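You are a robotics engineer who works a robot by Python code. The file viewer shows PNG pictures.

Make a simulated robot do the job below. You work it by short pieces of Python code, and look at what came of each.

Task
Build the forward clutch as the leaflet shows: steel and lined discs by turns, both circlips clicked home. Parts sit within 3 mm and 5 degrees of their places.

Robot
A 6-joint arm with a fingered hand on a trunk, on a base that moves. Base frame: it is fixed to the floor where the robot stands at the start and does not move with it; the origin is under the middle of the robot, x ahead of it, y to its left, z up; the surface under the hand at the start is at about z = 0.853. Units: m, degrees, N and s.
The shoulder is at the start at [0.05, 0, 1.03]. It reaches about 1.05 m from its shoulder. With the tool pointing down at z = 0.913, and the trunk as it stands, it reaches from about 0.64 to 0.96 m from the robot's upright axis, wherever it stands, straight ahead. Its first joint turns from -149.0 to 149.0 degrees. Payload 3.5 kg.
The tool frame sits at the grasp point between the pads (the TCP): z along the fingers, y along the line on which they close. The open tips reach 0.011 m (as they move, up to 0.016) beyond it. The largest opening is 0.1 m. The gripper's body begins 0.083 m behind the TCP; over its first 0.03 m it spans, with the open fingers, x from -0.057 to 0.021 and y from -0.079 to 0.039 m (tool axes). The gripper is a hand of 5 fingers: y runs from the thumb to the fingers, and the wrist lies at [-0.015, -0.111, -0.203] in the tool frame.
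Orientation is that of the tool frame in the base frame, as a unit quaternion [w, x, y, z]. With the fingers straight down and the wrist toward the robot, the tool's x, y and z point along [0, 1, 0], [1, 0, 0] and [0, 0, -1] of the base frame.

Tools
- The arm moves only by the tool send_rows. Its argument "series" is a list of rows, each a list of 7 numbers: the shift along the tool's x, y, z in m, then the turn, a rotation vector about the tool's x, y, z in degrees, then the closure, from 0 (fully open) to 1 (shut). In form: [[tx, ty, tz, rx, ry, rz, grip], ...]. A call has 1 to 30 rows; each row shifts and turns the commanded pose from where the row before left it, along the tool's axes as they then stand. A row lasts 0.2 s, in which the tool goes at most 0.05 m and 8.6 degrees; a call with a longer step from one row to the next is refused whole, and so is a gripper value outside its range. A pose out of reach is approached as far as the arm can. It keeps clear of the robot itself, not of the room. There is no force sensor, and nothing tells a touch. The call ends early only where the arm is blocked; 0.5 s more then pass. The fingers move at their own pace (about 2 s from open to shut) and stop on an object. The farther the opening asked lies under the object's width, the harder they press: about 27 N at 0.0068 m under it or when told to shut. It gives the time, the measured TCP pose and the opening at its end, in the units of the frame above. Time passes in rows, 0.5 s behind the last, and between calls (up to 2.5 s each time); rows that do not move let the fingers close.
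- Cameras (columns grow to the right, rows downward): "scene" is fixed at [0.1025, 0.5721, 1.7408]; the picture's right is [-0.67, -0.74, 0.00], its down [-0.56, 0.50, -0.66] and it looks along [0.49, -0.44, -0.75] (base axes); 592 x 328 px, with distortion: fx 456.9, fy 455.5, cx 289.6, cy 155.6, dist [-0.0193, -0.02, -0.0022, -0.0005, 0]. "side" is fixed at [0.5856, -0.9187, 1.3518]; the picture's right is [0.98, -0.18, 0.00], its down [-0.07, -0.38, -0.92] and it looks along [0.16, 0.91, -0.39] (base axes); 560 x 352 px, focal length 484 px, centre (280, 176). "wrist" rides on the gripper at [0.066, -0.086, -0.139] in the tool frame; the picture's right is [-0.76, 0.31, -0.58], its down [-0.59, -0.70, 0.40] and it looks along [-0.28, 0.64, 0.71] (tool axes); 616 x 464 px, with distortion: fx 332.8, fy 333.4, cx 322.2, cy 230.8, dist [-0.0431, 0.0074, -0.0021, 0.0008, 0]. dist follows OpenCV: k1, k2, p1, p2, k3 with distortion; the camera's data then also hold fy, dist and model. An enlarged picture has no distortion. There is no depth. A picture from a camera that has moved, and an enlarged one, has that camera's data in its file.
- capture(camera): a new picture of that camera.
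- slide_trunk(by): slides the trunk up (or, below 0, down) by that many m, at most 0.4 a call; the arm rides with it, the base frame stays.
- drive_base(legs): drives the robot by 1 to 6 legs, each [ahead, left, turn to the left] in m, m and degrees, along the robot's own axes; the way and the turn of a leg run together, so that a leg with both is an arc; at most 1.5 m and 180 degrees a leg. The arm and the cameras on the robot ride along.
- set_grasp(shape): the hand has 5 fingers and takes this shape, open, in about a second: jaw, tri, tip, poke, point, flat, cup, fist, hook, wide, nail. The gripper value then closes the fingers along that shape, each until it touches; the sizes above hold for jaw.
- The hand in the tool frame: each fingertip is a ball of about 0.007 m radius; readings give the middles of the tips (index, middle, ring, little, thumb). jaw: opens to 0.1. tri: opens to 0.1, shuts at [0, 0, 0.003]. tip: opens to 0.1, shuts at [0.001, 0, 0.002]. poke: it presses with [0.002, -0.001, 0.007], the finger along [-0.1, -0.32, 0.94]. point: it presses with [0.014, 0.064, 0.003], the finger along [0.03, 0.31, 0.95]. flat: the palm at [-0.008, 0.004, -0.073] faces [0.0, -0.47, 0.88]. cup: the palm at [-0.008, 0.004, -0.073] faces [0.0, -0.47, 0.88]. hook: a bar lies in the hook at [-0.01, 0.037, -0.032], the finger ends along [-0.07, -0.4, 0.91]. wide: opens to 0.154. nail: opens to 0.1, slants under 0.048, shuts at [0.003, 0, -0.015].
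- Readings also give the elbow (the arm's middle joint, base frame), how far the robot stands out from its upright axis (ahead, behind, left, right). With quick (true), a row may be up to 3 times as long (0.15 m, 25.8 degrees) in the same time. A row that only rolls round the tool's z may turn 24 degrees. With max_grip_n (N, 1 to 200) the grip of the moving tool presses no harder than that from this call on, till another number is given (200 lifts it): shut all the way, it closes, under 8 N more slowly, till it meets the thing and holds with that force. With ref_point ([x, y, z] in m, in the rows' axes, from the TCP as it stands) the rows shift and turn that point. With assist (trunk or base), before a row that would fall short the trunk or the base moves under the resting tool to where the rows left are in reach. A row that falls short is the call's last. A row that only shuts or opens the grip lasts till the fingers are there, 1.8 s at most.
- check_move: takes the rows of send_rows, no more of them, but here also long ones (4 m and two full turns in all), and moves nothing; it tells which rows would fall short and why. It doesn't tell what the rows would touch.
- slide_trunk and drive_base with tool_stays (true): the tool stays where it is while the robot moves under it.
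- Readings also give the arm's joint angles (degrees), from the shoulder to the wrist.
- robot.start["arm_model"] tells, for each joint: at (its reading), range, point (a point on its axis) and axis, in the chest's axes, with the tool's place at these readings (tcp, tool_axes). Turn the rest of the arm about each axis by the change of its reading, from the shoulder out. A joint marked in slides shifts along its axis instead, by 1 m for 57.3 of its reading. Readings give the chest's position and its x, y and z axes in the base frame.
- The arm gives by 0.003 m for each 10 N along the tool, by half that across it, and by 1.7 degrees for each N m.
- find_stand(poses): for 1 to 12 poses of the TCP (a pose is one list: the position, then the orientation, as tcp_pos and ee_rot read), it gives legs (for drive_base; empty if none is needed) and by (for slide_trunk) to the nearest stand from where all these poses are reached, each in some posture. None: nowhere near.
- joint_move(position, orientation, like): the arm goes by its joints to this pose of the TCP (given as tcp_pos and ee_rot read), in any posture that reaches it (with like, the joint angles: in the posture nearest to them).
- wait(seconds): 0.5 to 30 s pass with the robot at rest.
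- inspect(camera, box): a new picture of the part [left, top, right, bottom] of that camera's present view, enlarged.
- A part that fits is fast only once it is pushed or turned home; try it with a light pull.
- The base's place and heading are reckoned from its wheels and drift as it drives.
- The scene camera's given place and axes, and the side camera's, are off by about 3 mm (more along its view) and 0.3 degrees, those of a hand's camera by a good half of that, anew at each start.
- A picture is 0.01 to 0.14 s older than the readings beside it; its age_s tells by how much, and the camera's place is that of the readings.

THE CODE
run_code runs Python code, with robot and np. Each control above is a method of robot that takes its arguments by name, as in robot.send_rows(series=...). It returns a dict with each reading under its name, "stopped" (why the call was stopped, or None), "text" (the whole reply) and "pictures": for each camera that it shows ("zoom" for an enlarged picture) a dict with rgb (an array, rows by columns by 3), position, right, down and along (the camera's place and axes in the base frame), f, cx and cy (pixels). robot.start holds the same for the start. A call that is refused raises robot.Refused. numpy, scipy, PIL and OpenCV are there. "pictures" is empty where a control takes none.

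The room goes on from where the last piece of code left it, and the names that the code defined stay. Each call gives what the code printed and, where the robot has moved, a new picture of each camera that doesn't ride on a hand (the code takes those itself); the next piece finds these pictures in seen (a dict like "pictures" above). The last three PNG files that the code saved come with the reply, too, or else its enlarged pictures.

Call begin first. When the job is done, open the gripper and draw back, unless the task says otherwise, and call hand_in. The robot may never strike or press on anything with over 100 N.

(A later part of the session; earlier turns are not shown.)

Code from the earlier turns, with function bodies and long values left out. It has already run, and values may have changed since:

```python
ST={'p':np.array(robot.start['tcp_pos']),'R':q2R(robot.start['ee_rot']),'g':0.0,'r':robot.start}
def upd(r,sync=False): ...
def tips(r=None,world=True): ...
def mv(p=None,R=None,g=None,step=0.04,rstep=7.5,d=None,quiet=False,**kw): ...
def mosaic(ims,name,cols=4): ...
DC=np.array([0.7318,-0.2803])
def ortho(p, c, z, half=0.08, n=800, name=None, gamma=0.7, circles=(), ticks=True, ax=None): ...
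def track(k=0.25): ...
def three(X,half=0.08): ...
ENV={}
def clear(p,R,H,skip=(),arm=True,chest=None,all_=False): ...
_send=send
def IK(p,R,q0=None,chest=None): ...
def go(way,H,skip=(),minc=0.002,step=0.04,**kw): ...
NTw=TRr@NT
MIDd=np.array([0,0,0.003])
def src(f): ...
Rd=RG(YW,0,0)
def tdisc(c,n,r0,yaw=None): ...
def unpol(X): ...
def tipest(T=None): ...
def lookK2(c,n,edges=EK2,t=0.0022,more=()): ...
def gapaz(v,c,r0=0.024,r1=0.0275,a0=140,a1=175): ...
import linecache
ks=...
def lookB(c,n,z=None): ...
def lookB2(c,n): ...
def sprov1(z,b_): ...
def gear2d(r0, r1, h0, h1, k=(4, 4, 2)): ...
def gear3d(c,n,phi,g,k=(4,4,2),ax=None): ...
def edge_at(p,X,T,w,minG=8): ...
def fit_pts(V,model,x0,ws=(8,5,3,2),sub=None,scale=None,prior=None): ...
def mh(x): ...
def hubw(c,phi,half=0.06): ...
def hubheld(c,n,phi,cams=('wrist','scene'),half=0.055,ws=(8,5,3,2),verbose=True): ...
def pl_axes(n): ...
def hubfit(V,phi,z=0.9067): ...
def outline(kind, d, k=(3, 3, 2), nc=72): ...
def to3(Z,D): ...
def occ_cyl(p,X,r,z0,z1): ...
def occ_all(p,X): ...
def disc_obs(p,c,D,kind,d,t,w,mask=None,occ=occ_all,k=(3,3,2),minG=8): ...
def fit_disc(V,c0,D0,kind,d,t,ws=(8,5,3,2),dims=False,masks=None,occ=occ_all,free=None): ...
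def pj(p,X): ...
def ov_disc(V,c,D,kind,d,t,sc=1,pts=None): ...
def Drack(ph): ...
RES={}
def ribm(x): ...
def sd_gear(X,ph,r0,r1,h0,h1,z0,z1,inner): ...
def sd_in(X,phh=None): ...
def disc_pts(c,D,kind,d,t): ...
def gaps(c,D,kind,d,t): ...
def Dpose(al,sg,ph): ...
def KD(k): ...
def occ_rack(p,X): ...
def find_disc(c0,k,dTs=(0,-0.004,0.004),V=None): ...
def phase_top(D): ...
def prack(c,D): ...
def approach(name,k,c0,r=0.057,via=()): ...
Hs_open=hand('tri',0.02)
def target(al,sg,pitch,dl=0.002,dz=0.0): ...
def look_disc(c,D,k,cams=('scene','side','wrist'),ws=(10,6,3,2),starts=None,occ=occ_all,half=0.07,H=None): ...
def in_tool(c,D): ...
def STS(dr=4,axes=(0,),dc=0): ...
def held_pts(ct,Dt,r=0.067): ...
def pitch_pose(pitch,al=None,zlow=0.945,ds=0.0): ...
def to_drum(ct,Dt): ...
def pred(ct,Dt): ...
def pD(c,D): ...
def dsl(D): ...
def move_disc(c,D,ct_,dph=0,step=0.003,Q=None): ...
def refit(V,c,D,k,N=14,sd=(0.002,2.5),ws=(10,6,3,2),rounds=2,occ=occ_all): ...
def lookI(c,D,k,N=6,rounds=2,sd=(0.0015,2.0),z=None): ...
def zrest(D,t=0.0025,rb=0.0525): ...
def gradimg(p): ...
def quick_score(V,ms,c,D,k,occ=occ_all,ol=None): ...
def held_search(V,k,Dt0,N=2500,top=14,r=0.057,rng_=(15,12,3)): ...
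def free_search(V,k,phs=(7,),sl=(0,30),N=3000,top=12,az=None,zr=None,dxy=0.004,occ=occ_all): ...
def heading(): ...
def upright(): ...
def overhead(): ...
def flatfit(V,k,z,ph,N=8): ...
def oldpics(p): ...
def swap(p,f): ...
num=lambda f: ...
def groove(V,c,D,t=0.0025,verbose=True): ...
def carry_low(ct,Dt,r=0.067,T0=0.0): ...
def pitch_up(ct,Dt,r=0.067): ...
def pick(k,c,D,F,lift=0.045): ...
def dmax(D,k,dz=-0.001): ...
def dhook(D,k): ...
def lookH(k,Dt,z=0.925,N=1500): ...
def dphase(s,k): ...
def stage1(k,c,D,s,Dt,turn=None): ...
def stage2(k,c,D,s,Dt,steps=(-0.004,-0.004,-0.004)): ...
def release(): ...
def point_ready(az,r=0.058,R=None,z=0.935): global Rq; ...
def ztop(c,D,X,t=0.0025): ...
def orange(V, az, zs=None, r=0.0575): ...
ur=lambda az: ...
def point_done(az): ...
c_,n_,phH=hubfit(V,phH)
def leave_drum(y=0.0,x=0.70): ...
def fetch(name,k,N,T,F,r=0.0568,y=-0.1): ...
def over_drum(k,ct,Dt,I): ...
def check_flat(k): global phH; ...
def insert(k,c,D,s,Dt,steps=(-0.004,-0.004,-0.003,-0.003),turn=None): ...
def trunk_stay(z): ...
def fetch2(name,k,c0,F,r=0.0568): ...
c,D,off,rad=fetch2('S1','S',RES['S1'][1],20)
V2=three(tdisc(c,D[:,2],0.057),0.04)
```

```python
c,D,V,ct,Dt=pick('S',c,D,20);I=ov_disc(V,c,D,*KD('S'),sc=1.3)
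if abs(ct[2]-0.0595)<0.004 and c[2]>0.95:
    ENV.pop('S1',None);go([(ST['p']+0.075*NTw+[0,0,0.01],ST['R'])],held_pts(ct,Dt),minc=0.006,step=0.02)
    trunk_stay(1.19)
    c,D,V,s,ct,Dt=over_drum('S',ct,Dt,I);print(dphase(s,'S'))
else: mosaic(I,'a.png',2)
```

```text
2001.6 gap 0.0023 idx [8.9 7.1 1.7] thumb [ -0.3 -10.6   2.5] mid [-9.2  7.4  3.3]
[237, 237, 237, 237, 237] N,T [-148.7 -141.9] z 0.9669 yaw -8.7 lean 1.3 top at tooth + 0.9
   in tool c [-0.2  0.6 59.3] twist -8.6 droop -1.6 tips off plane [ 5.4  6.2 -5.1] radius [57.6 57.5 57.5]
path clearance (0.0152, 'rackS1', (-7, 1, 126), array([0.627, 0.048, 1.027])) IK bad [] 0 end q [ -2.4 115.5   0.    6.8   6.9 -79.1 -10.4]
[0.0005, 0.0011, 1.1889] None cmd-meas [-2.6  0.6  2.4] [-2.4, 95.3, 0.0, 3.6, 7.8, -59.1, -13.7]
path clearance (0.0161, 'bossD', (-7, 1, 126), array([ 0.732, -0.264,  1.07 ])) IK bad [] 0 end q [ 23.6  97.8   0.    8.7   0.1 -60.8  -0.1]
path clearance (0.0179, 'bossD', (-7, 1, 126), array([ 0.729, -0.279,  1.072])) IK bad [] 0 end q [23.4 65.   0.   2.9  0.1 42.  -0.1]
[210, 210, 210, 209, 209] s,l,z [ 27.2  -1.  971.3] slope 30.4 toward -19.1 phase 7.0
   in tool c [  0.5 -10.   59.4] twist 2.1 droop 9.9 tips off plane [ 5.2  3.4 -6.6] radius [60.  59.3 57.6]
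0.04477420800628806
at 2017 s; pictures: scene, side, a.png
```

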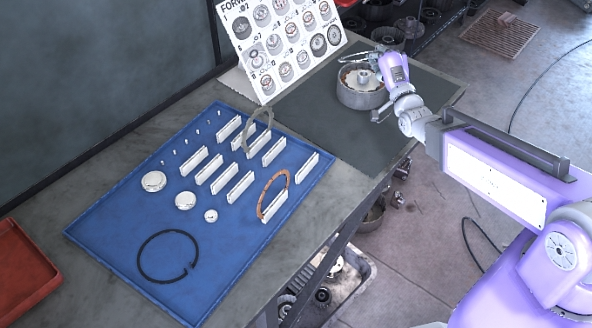

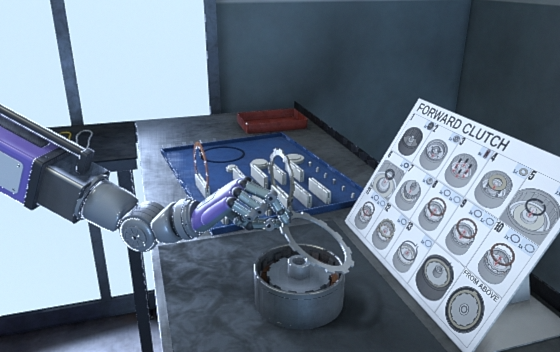

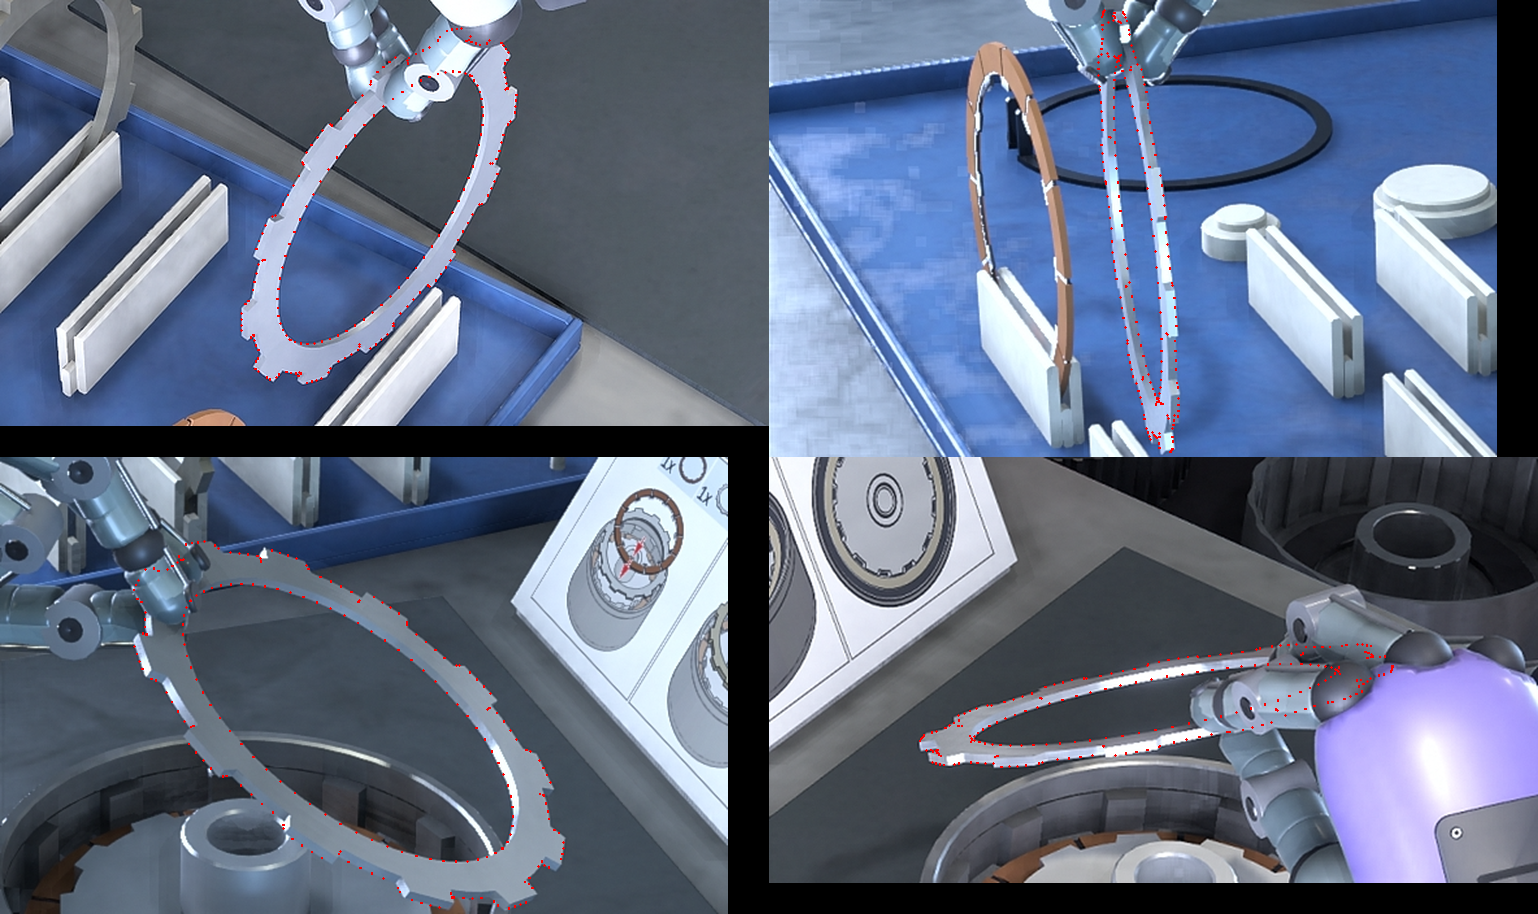

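```python
c,D,V,s,ct,Dt=insert('S',c,D,s,Dt,steps=(-0.004,-0.004,-0.004,-0.003,-0.003))
```

```text
[175, 174, 174, 173, 173] s,l,z [  0.3   1.6 955.6] slope 30.2 toward -10.7 phase 8.8
     {'wall': 9.13, 'rib': 13.25, 'hub': 15.61, 'pack': 22.38}   in tool c [ 2.9 -9.8 59.5] twist 6.4 droop 9.3 tips off plane [ 6.9  3.  -7. ] radius [59.  61.4 57.8]
[171, 170, 168, 145, 144] s,l,z [  2.6  -1.1 944.3] slope 30.6 toward -32.7 phase 3.8
     {'wall': 3.44, 'rib': 3.41, 'hub': 6.69, 'pack': 10.62}   in tool c [ 0.5 -9.8 60. ] twist -4.4 droop 10.4 tips off plane [ 2.9  5.7 -7.8] radius [59.9 59.5 57.9]
[188, 188, 188, 188, 188] s,l,z [  3.    0.  940.1] slope 28.8 toward -14.9 phase 7.9
     {'wall': 2.47, 'rib': 2.25, 'hub': 6.23, 'pack': 8.18}   in tool c [ 0.8 -8.5 59.3] twist 3.6 droop 8.4 tips off plane [ 5.   5.2 -7.2] radius [58.9 58.5 55.7]
hook 0.0060015557693677895 max 0.00525
[167, 166, 164, 163, 163] s,l,z [  5.4   1.3 936.1] slope 29.0 toward -16.0 phase 7.1
     {'wall': -0.23, 'rib': 1.74, 'hub': 2.88, 'pack': 4.05}   in tool c [-0.9 -9.6 59.8] twist 3.4 droop 8.6 tips off plane [ 4.4  6.1 -6.3] radius [61.5 58.9 56.4]
      over rest 2.9 thumb room (0.0174, 'wall', (0, -28, -17))
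[120, 119, 119, 118, 117] s,l,z [  5.1  -2.9 934.9] slope 28.9 toward -24.5 phase 5.7
     {'wall': -1.74, 'rib': -1.02, 'hub': 1.8, 'pack': 2.9}   in tool c [-2.3 -6.7 61.2] twist -0.7 droop 8.7 tips off plane [ -1.6   2.5 -10.9] radius [61.4 60.7 57.2]
      over rest 1.7 thumb room (0.0141, 'wall', (0, -28, -17))
[158, 158, 158, 158, 157] s,l,z [  4.1   0.6 929.1] slope 26.3 toward -22.5 phase 5.1
     {'wall': -0.18, 'rib': 0.91, 'hub': -0.63, 'pack': -0.25}   in tool c [-0.3 -7.1 60.5] twist -0.1 droop 6.0 tips off plane [ 4.8  5.2 -6.6] radius [60.7 60.  56.8]
      over rest -2.0 thumb room (0.0087, 'wall', (0, -28, -17))
[130, 124, 116, 81, 75] s,l,z [  2.4   0.8 929.2] slope 23.9 toward -31.0 phase 4.7
     {'wall': -0.1, 'rib': 0.86, 'hub': 0.13, 'pack': 2.45}   in tool c [ 0.  -4.5 62.4] twist -3.8 droop 3.4 tips off plane [ 3.6  5.5 -6.9] radius [63.1 62.2 58.8]
      over rest 0.1 thumb room (0.0079, 'wall', (0, -24, -10))
[165, 164, 164, 164, 163] s,l,z [  2.5   0.3 927.3] slope 22.9 toward -19.8 phase 8.0
     {'wall': 0.62, 'rib': 1.22, 'hub': -0.89, 'pack': 1.55}   in tool c [-1.3 -2.5 62.1] twist 0.2 droop 2.7 tips off plane [ 3.2  4.  -7. ] radius [62.2 59.9 59.3]
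      over rest -1.0 thumb room (0.0043, 'wall', (0, -24, -10))
at 2028 s; pictures: scene, side, a.png
```

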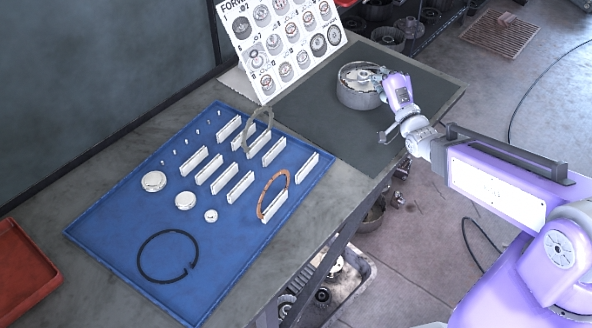

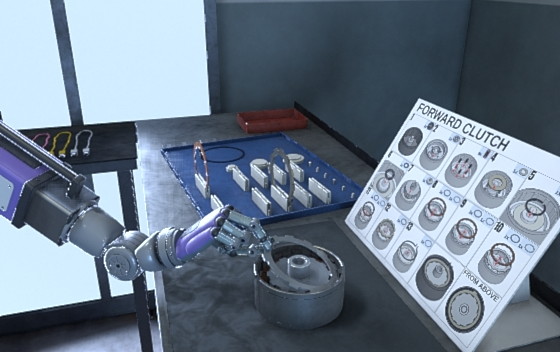

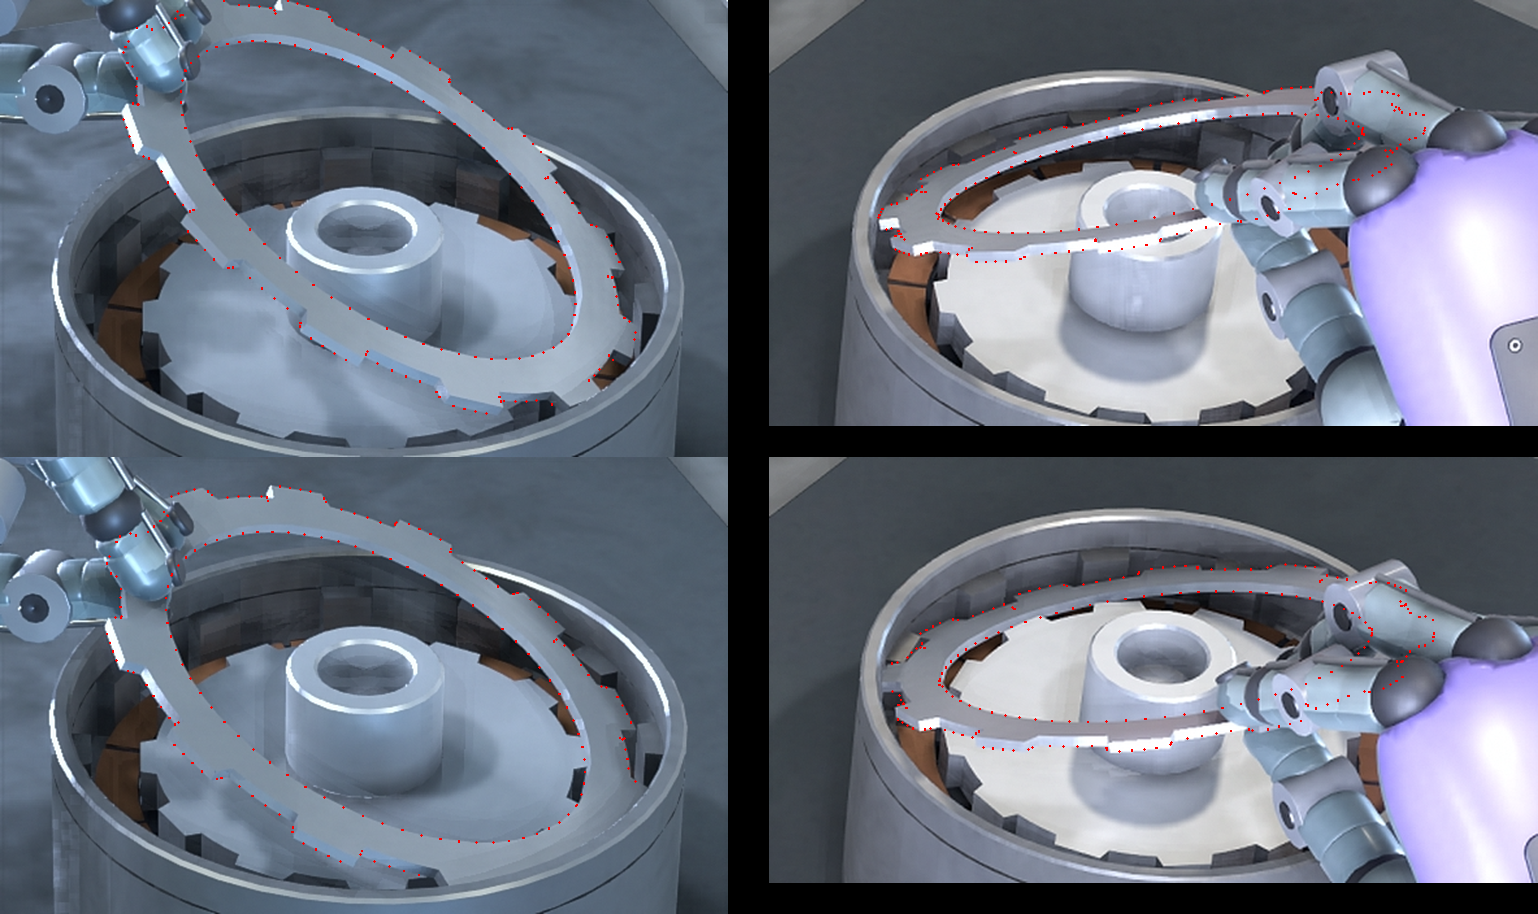

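```python
mv(d=0.0008*dsl(D),quiet=True);V=release()
```

```text
at 2032 s; pictures: scene, side, a.png
```

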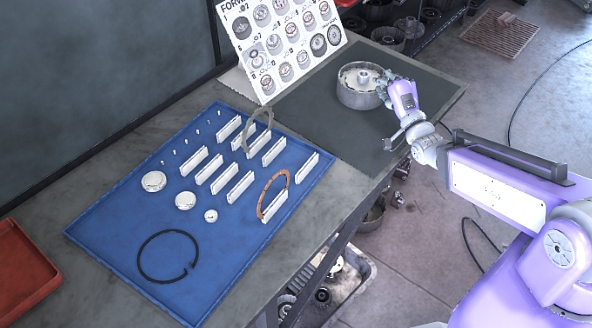

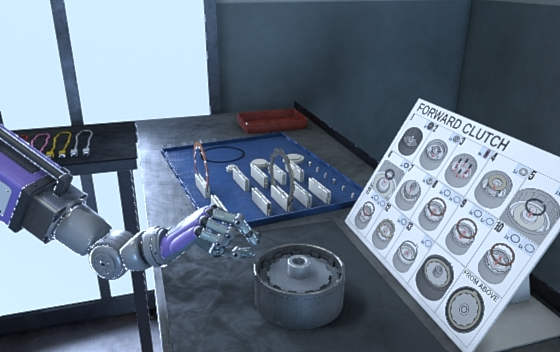

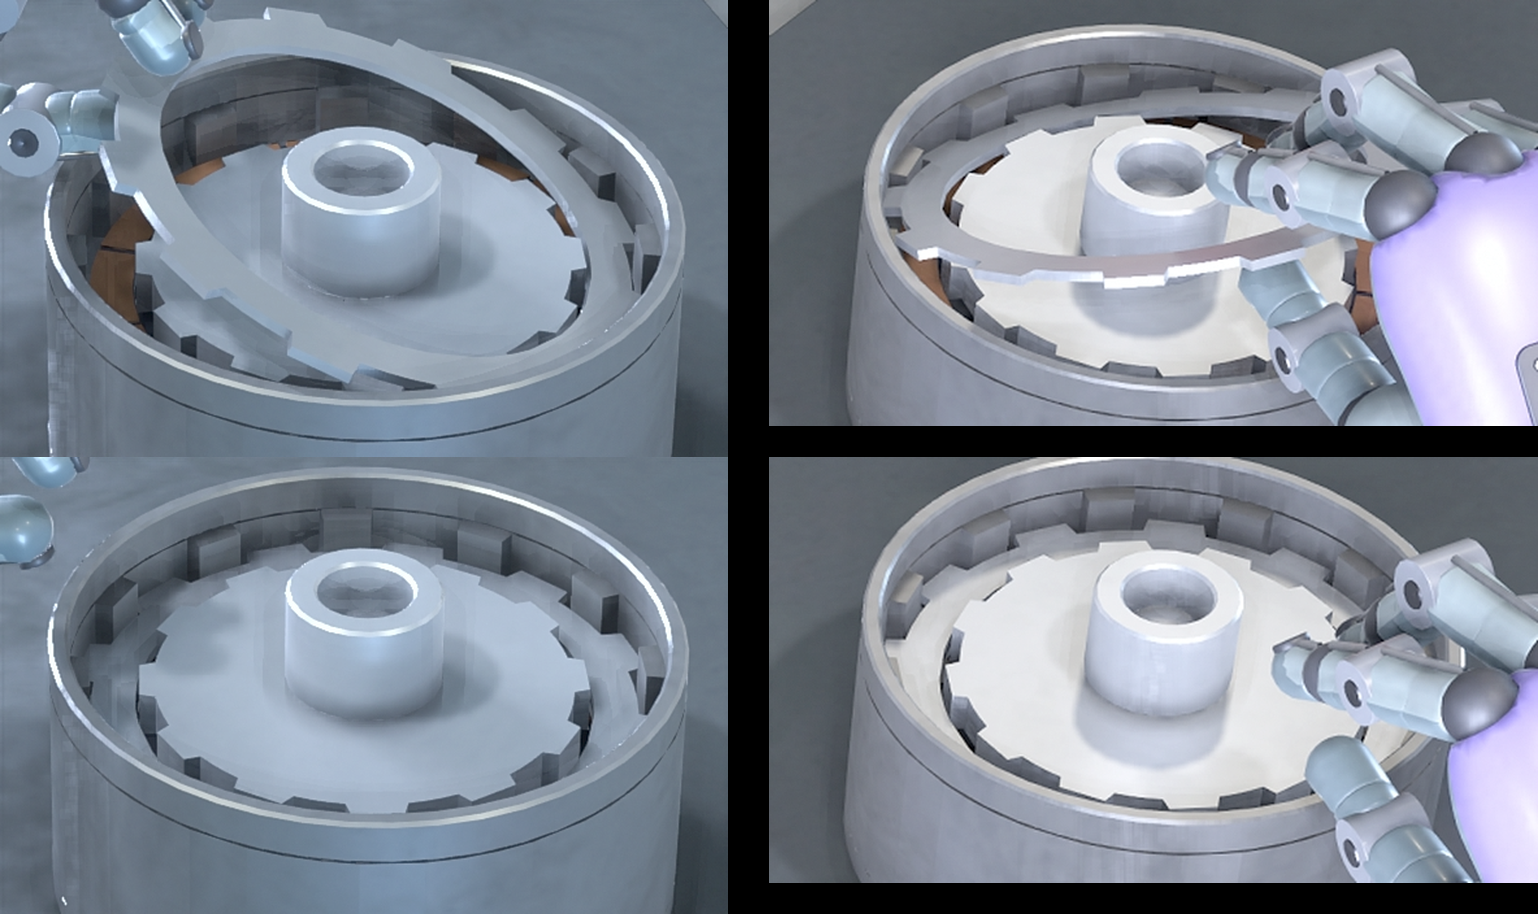

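```python
upright();c,D,V=check_flat('S')
```

```text
path clearance (0.0181, 'wall', (0, -15, 4), array([ 0.659, -0.252,  0.959])) IK bad [] 0 end q [ 23.4  97.3   0.    8.6  -0.1 -60.4   0.1]
path clearance (0.0399, 'wall', (-9, 13, 4), array([ 0.715, -0.345,  0.975])) IK bad [] 0 end q [ 29.1  91.2   0.   14.2   5.  -77.1 -19.6]
rim fix [ 0.4 -1.4 -2. ] 257 [175, 174, 174, 174, 173] s,l,z [ -0.2  -0.2 899.8] slope 0.2 toward -22.4 phase 7.0
expected z 0.8997499999999999
hub 261 phase -8.8 ring s,l,z [ -0.6   0.  906.6] slope 0.0 side tilt 0.1
at 2040 s; pictures: scene, side, a.png
```

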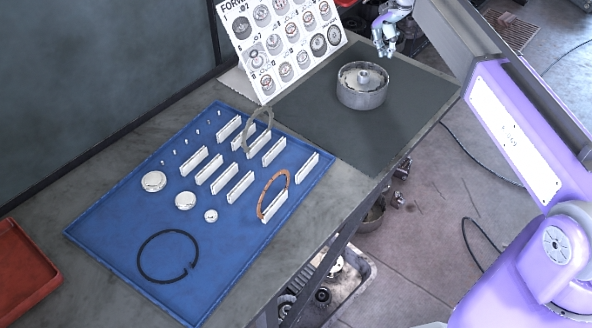

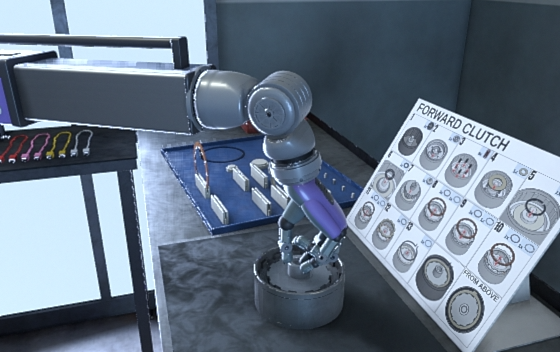

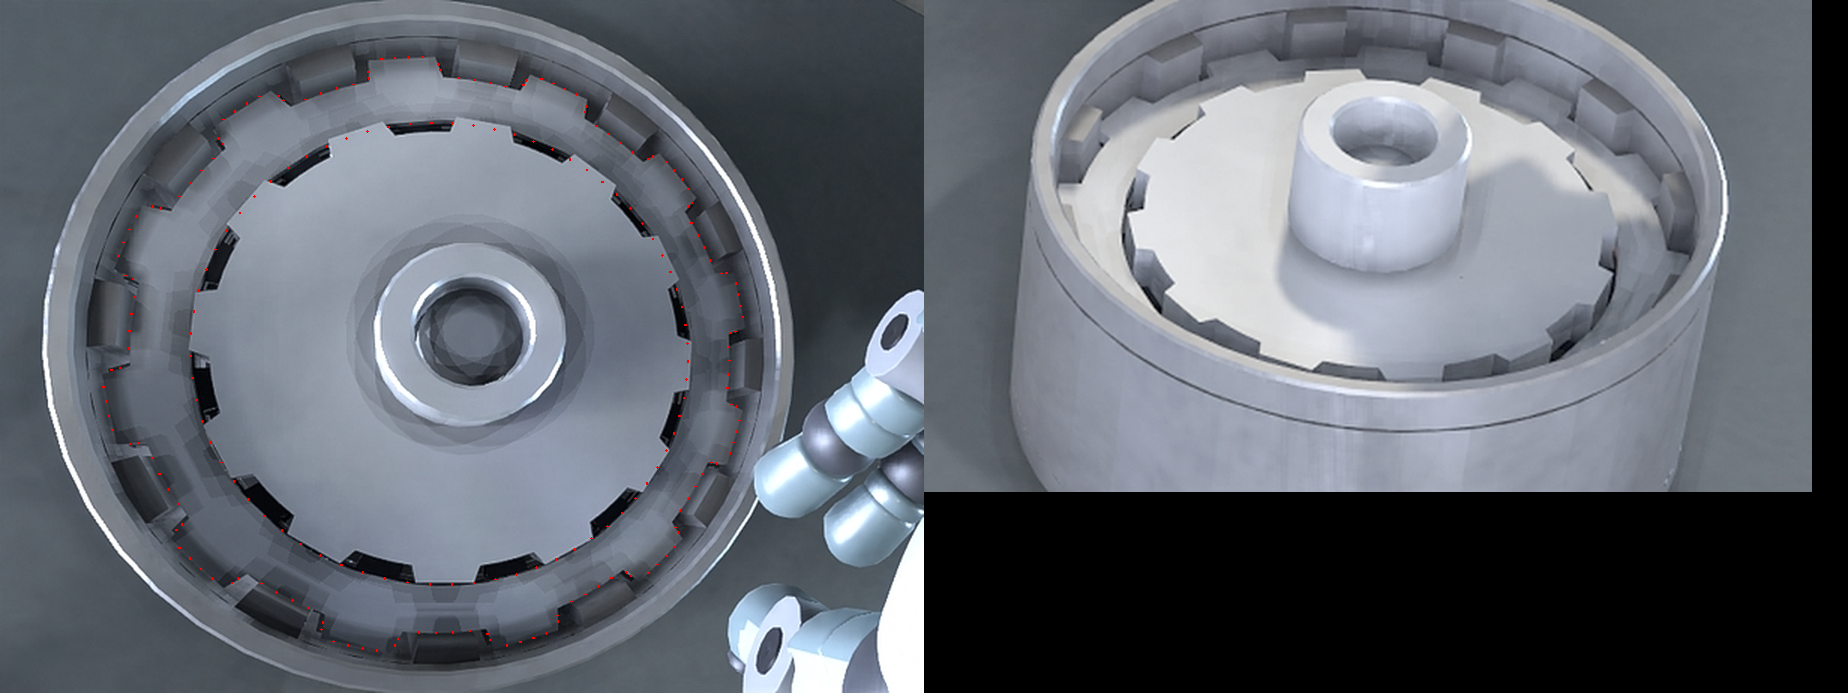

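```python
PACK=0.901
leave_drum(-0.05,0.70);trunk_stay(0.97)
c,D,off,rad=fetch2('L1','L',RES['L1'][1],16,r=0.056)
V2=three(tdisc(c,D[:,2],0.057),0.04);mosaic(ov_disc(V2,c,D,*KD('L'),pts=tips()[[0,1,4]]),'a.png',3)
```

```text
[0.0006, 0.0012, 0.9752] None cmd-meas [-0.6  2.2 -1.2] [8.2, 119.6, 0.0, 8.5, 7.8, -83.4, -11.8]
[137, 136, 125, 124, 122, 121] N,T [-150.2    0. ] z 0.9172 yaw 0.0 lean -0.2 top at tooth + 2.9
path clearance (0.1098, 'rackL1', (8, 17, 4), array([0.587, 0.183, 1.006])) IK bad [] 0 end q [-18.1 117.1   0.    1.8  -2.6 -80.2   3.9]
fine err mm [ 0.4 -0.3  0. ] rot [ 0.16  0.14 -0.07]
tips off plane [ 18.  18. -19.] radius [56.8 56.6 56.7]
off -0.5 rad 56.7
at 2053 s; pictures: scene, side, a.png
```

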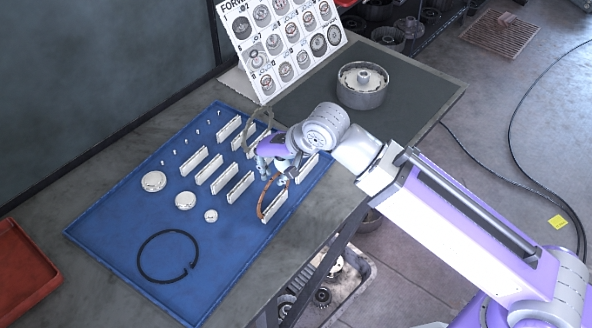

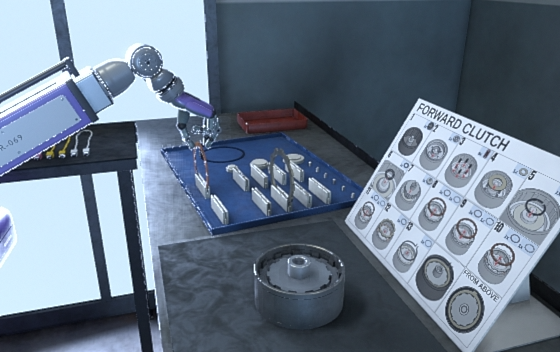

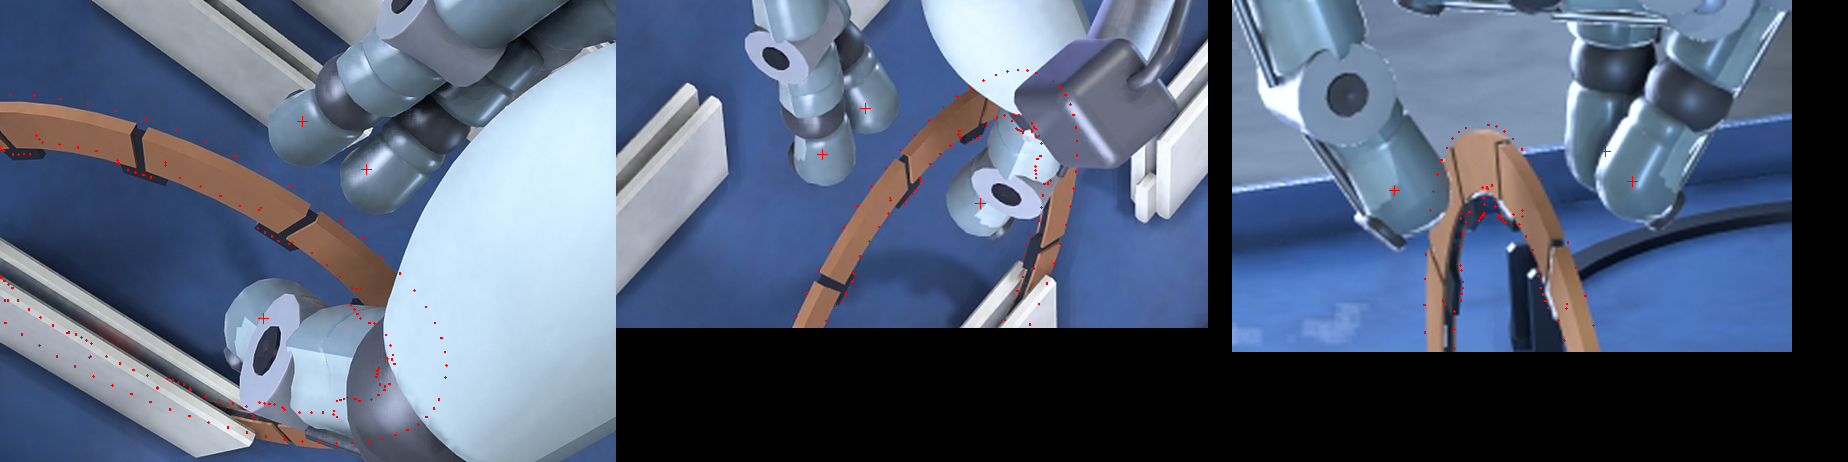

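```python
mv(d=[0,0,-0.0005],quiet=True)
c,D,V,ct,Dt=pick('L',c,D,16);I=ov_disc(V,c,D,*KD('L'),sc=1.3)
if abs(ct[2]-0.059)<0.004 and c[2]>0.95:
    ENV.pop('L1',None);go([(ST['p']+0.085*NTw+[0,0,0.01],ST['R'])],held_pts(ct,Dt,0.0625),minc=0.006,step=0.02)
    trunk_stay(1.19)
    c,D,V,s,ct,Dt=over_drum('L',ct,Dt,I);print(dphase(s,'L'))
else: mosaic(I,'a.png',2)
```

```text
2055.8 gap 0.0005 idx [7.1 5.8 2.5] thumb [ 0.6 -6.1  1.9] mid [-8.3  6.1  2.9]
[150, 149, 148, 146, 137] grooves [(0.0, 2.4), (-0.25, 5.5)] -> -0.25
N,T [-149.3   -2.8] z 0.9621 yaw 1.9 lean -0.1 top at tooth + 5.4
   in tool c [-1.9  0.2 58.1] twist 2.0 droop -0.0 tips off plane [ 6.   5.7 -6.2] radius [56.3 55.6 56.3]
path clearance (0.0148, 'rackL1', (5, 0, 120), array([0.594, 0.185, 1.022])) IK bad [] 0 end q [-17.3 115.5   0.    6.8  -2.2 -78.6   3.3]
[0.0004, 0.0016, 1.1857] None cmd-meas [0.1 0.6 1.8] [-17.3, 95.1, 0.0, 3.5, -2.3, -58.2, 4.3]
path clearance (0.0217, 'bossD', (-8, 0, 120), array([ 0.732, -0.26 ,  1.07 ])) IK bad [] 0 end q [ 23.6  98.    0.    8.8   0.1 -61.1  -0.1]
path clearance (0.0235, 'bossD', (5, 0, 120), array([ 0.725, -0.277,  1.071])) IK bad [] 0 end q [23.5 65.4  0.   2.8  0.  41.6 -0. ]
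[154, 153, 153, 153, 152] grooves [(0.0, 4.0), (0.25, 1.4)] -> 0.25
s,l,z [ 28.2   0.9 975.8] slope 24.7 toward -8.7 phase 5.3
   in tool c [ 1.5 -4.  60.2] twist 6.2 droop 3.7 tips off plane [ 5.   5.1 -6.8] radius [60.1 59.3 56.1]
0.9293547295015756
at 2073 s; pictures: scene, side, a.png
```

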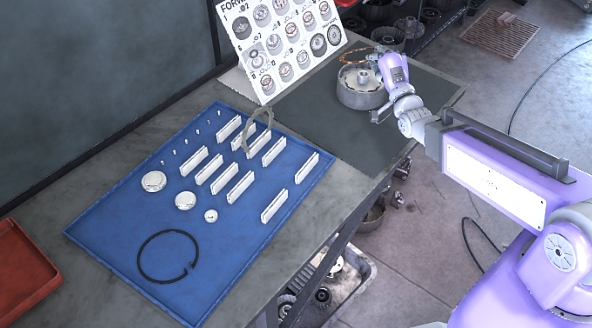

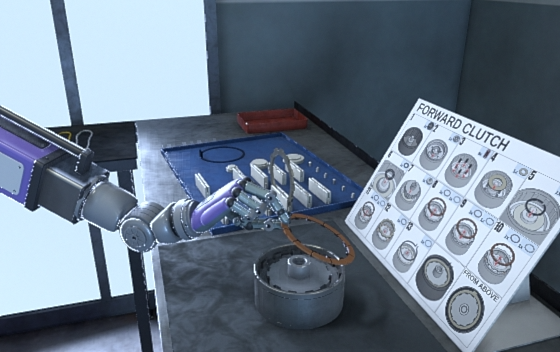

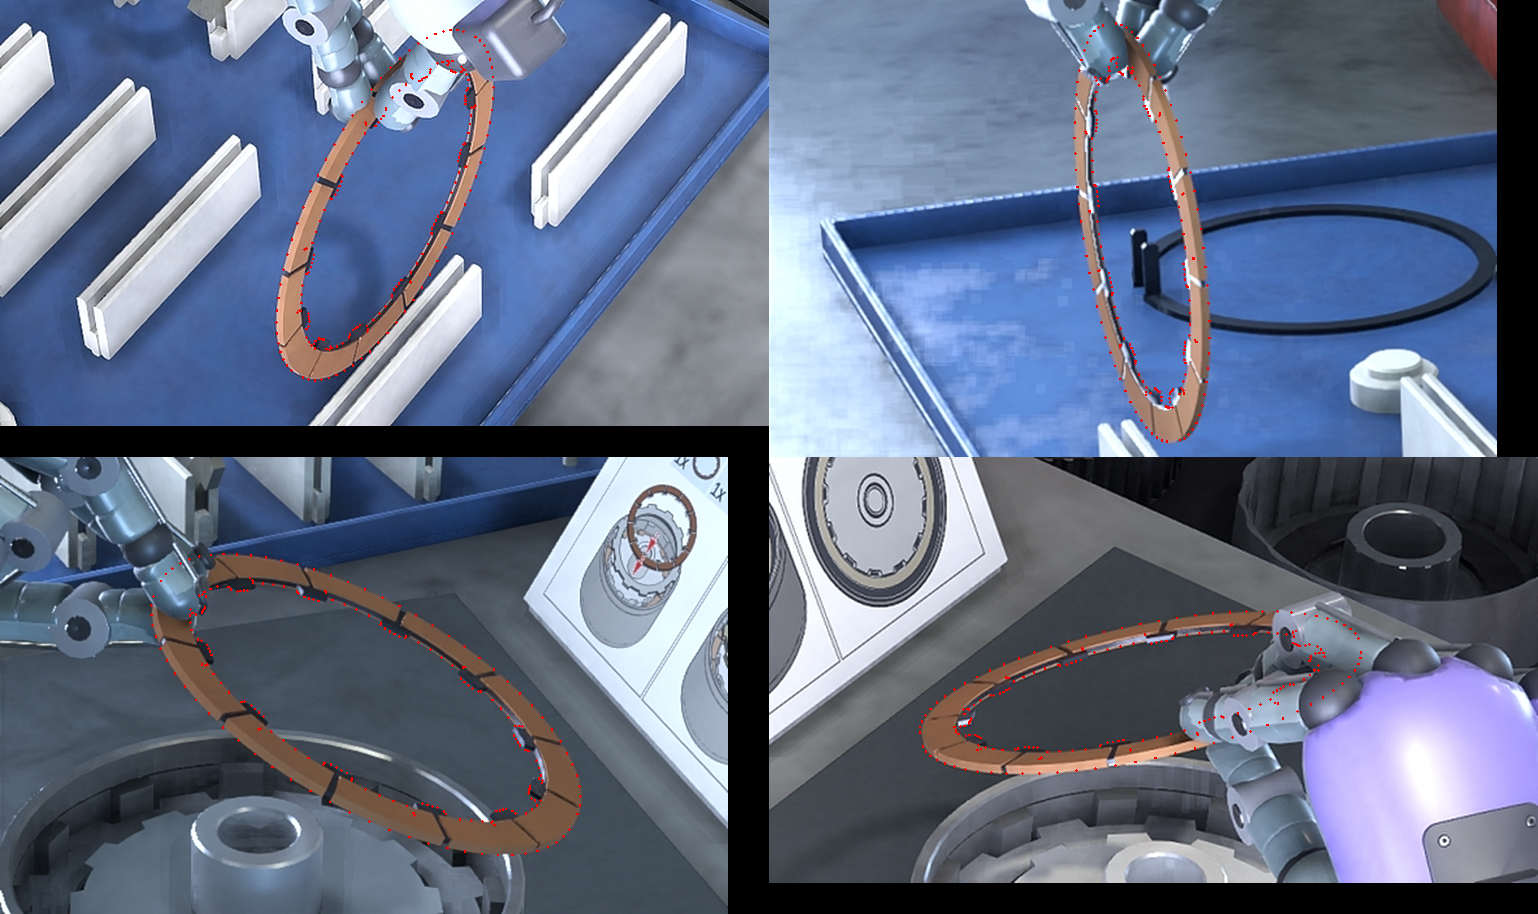

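```python
c,D,V,s,ct,Dt=insert('L',c,D,s,Dt,steps=(-0.004,-0.003,-0.003))
```

```text
[140, 140, 140, 140, 140] gr 0.25 s,l,z [  2.4   0.9 951.8] slope 24.4 toward -7.1 phase 6.1
     {'wall': 10.77, 'rib': 16.53, 'hub': 19.72, 'pack': 23.87}   in tool c [ 1.5 -4.2 60.4] twist 6.1 droop 3.8 tips off plane [ 5.1  5.2 -6. ] radius [60.4 59.5 58.1]
[146, 146, 146, 145, 145] gr 0.0 s,l,z [  1.8  -0.5 942. ] slope 23.1 toward -14.4 phase 4.2
     {'wall': 7.52, 'rib': 8.84, 'hub': 12.18, 'pack': 15.36}   in tool c [-2.  -3.1 59.7] twist 3.0 droop 3.2 tips off plane [ 4.5  4.6 -6.2] radius [60.1 58.3 57.5]
[145, 144, 144, 143, 142] gr 0.25 s,l,z [  2.5   1.1 932.1] slope 23.2 toward -11.5 phase 6.2
     {'wall': 4.91, 'rib': 2.78, 'hub': 3.6, 'pack': 5.36}   in tool c [-0.5 -2.8 59.9] twist 3.7 droop 3.0 tips off plane [ 4.5  5.  -6.3] radius [60.  57.9 57.6]
hook 0.003622940823703031 max 0.00475
[135, 124, 123, 94, 86] gr -1.25 s,l,z [  4.2   0.5 928.1] slope 23.6 toward -9.1 phase 6.3
     {'wall': 3.91, 'rib': 0.62, 'hub': 0.44, 'pack': 0.9}   in tool c [-0.5 -4.2 60.2] twist 4.7 droop 3.3 tips off plane [ 5.6  5.9 -5.3] radius [60.5 58.4 58. ]
      over rest -0.8 thumb room (0.0045, 'wall', (0, -28, -17))
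at 2080 s; pictures: scene, side, a.png
```

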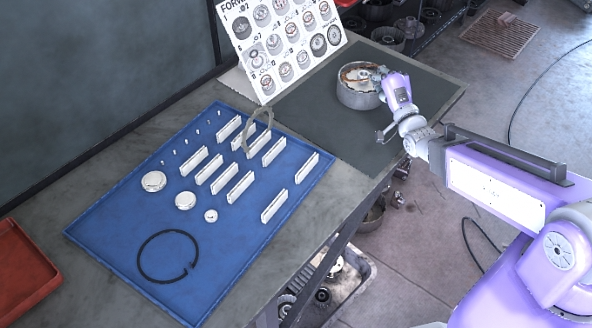

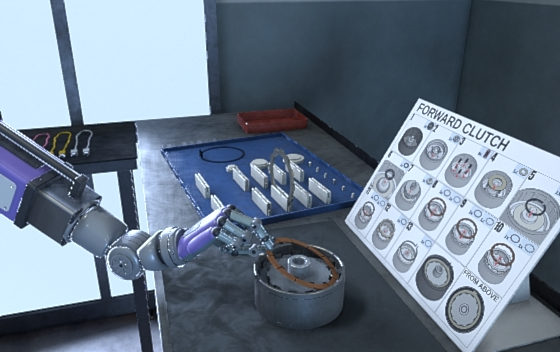

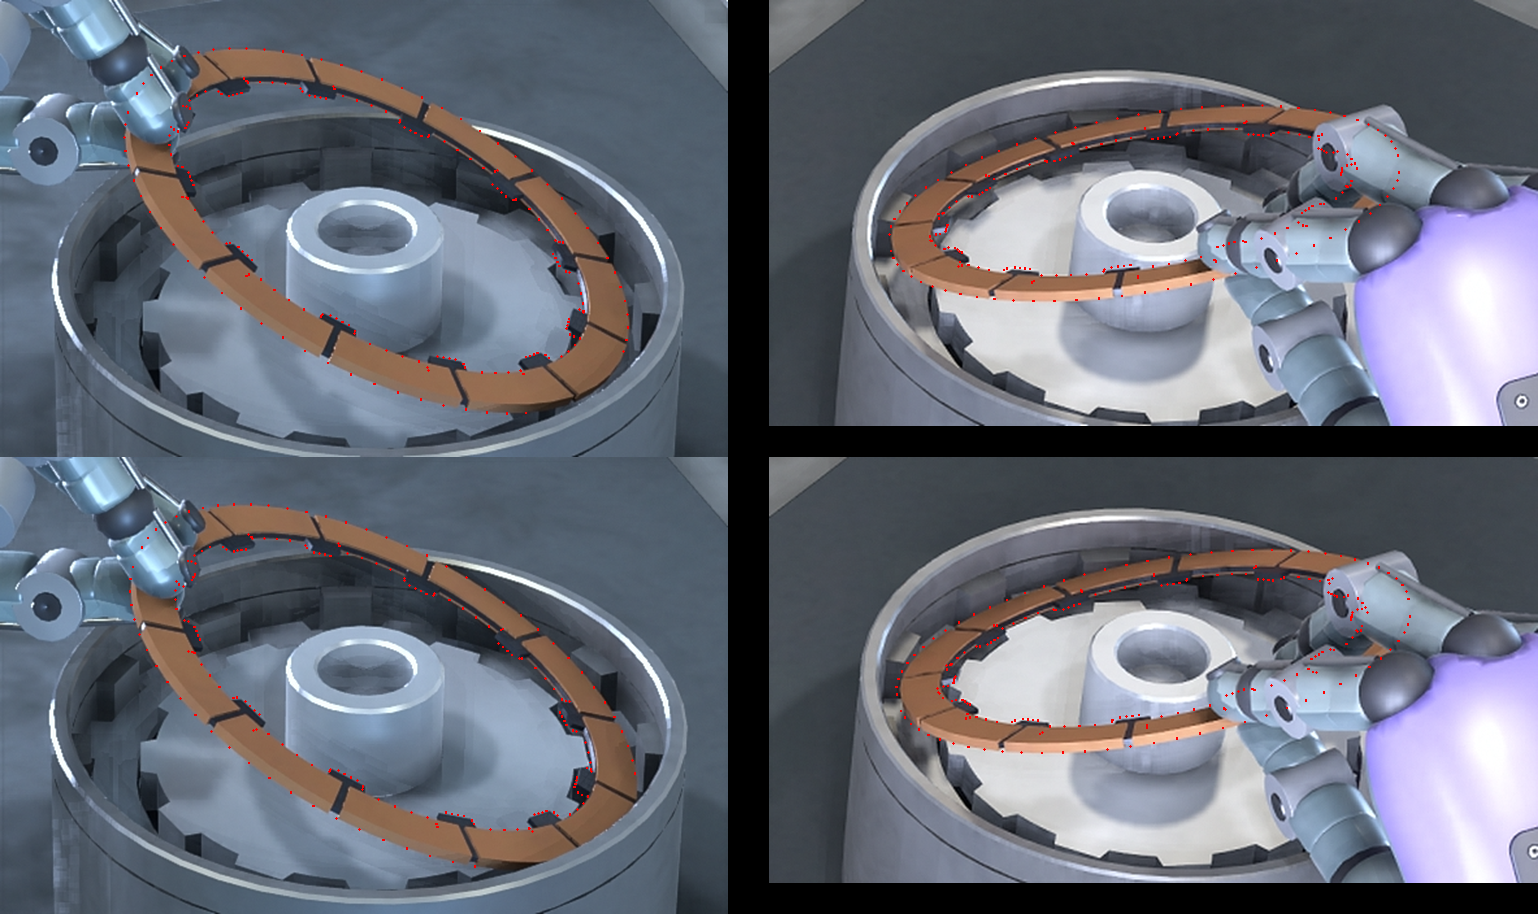

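```python
V=release()
```

```text
at 2083 s; pictures: scene, side, a.png
```

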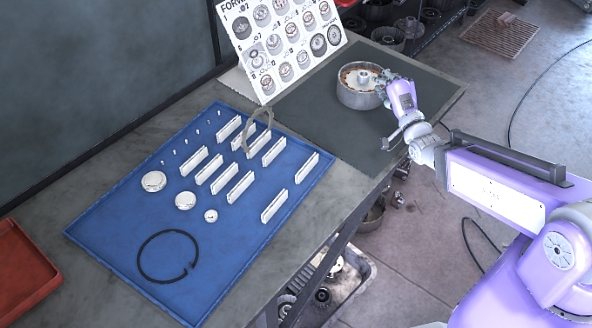

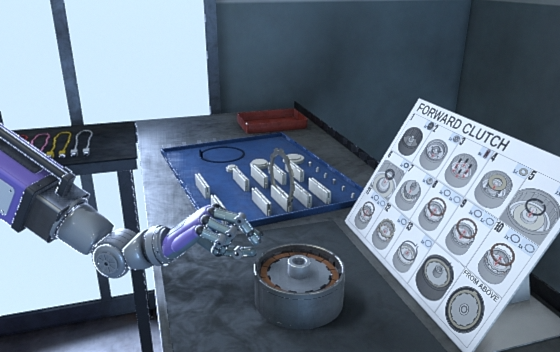

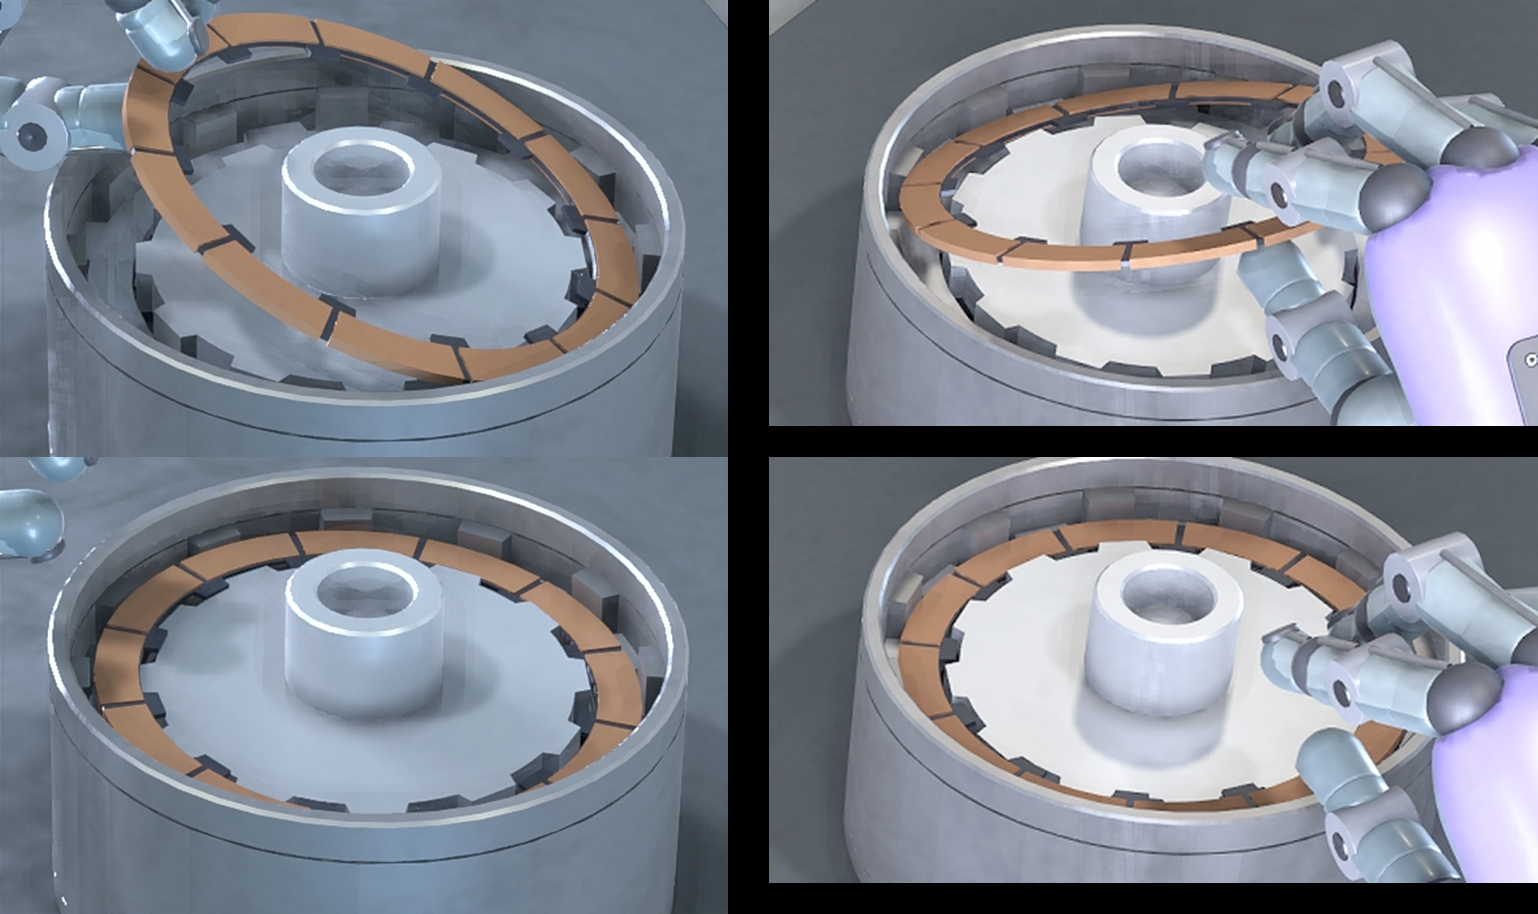

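```python
upright();V=overhead()
c,D=free_search(V,'L',phs=(6.4,),sl=(0,5),az=(-90,60),zr=(-0.007,-0.003),N=2500,dxy=0.002);dp=groove(V,c,D);c_,n_,phH=hubfit(V,phH)
mosaic(ov_disc(V[1:2],c,D,*KD('L'),sc=1.5)+[ortho(V[1],DC,0.907,0.075,n=900)],'a.png',2)
```

```text
path clearance (0.0192, 'wall', (0, -14, 3), array([ 0.66 , -0.253,  0.959])) IK bad [] 0 end q [ 23.5  97.7   0.    8.7  -0.  -60.8   0. ]
path clearance (0.0395, 'wall', (-8, 13, 4), array([ 0.715, -0.345,  0.975])) IK bad [] 0 end q [ 29.2  91.6   0.   14.2   5.  -77.4 -19.6]
rim fix [ 0.8  0.2 -0.6] 274 [175, 175, 175, 175, 175] s,l,z [  0.4   0.2 905.3] slope 3.0 toward -6.6 phase 5.2
     {'wall': 5.08, 'rib': 0.69, 'hub': 0.56, 'pack': -0.2}
grooves [(-0.75, 2.2), (0.0, 10.8), (-0.25, 4.4)] -> -0.25
hub 236 phase -8.7 ring s,l,z [ -0.6  -0.  906.6] slope 0.0 side tilt 0.0
at 2090 s; pictures: scene, side, a.png
```

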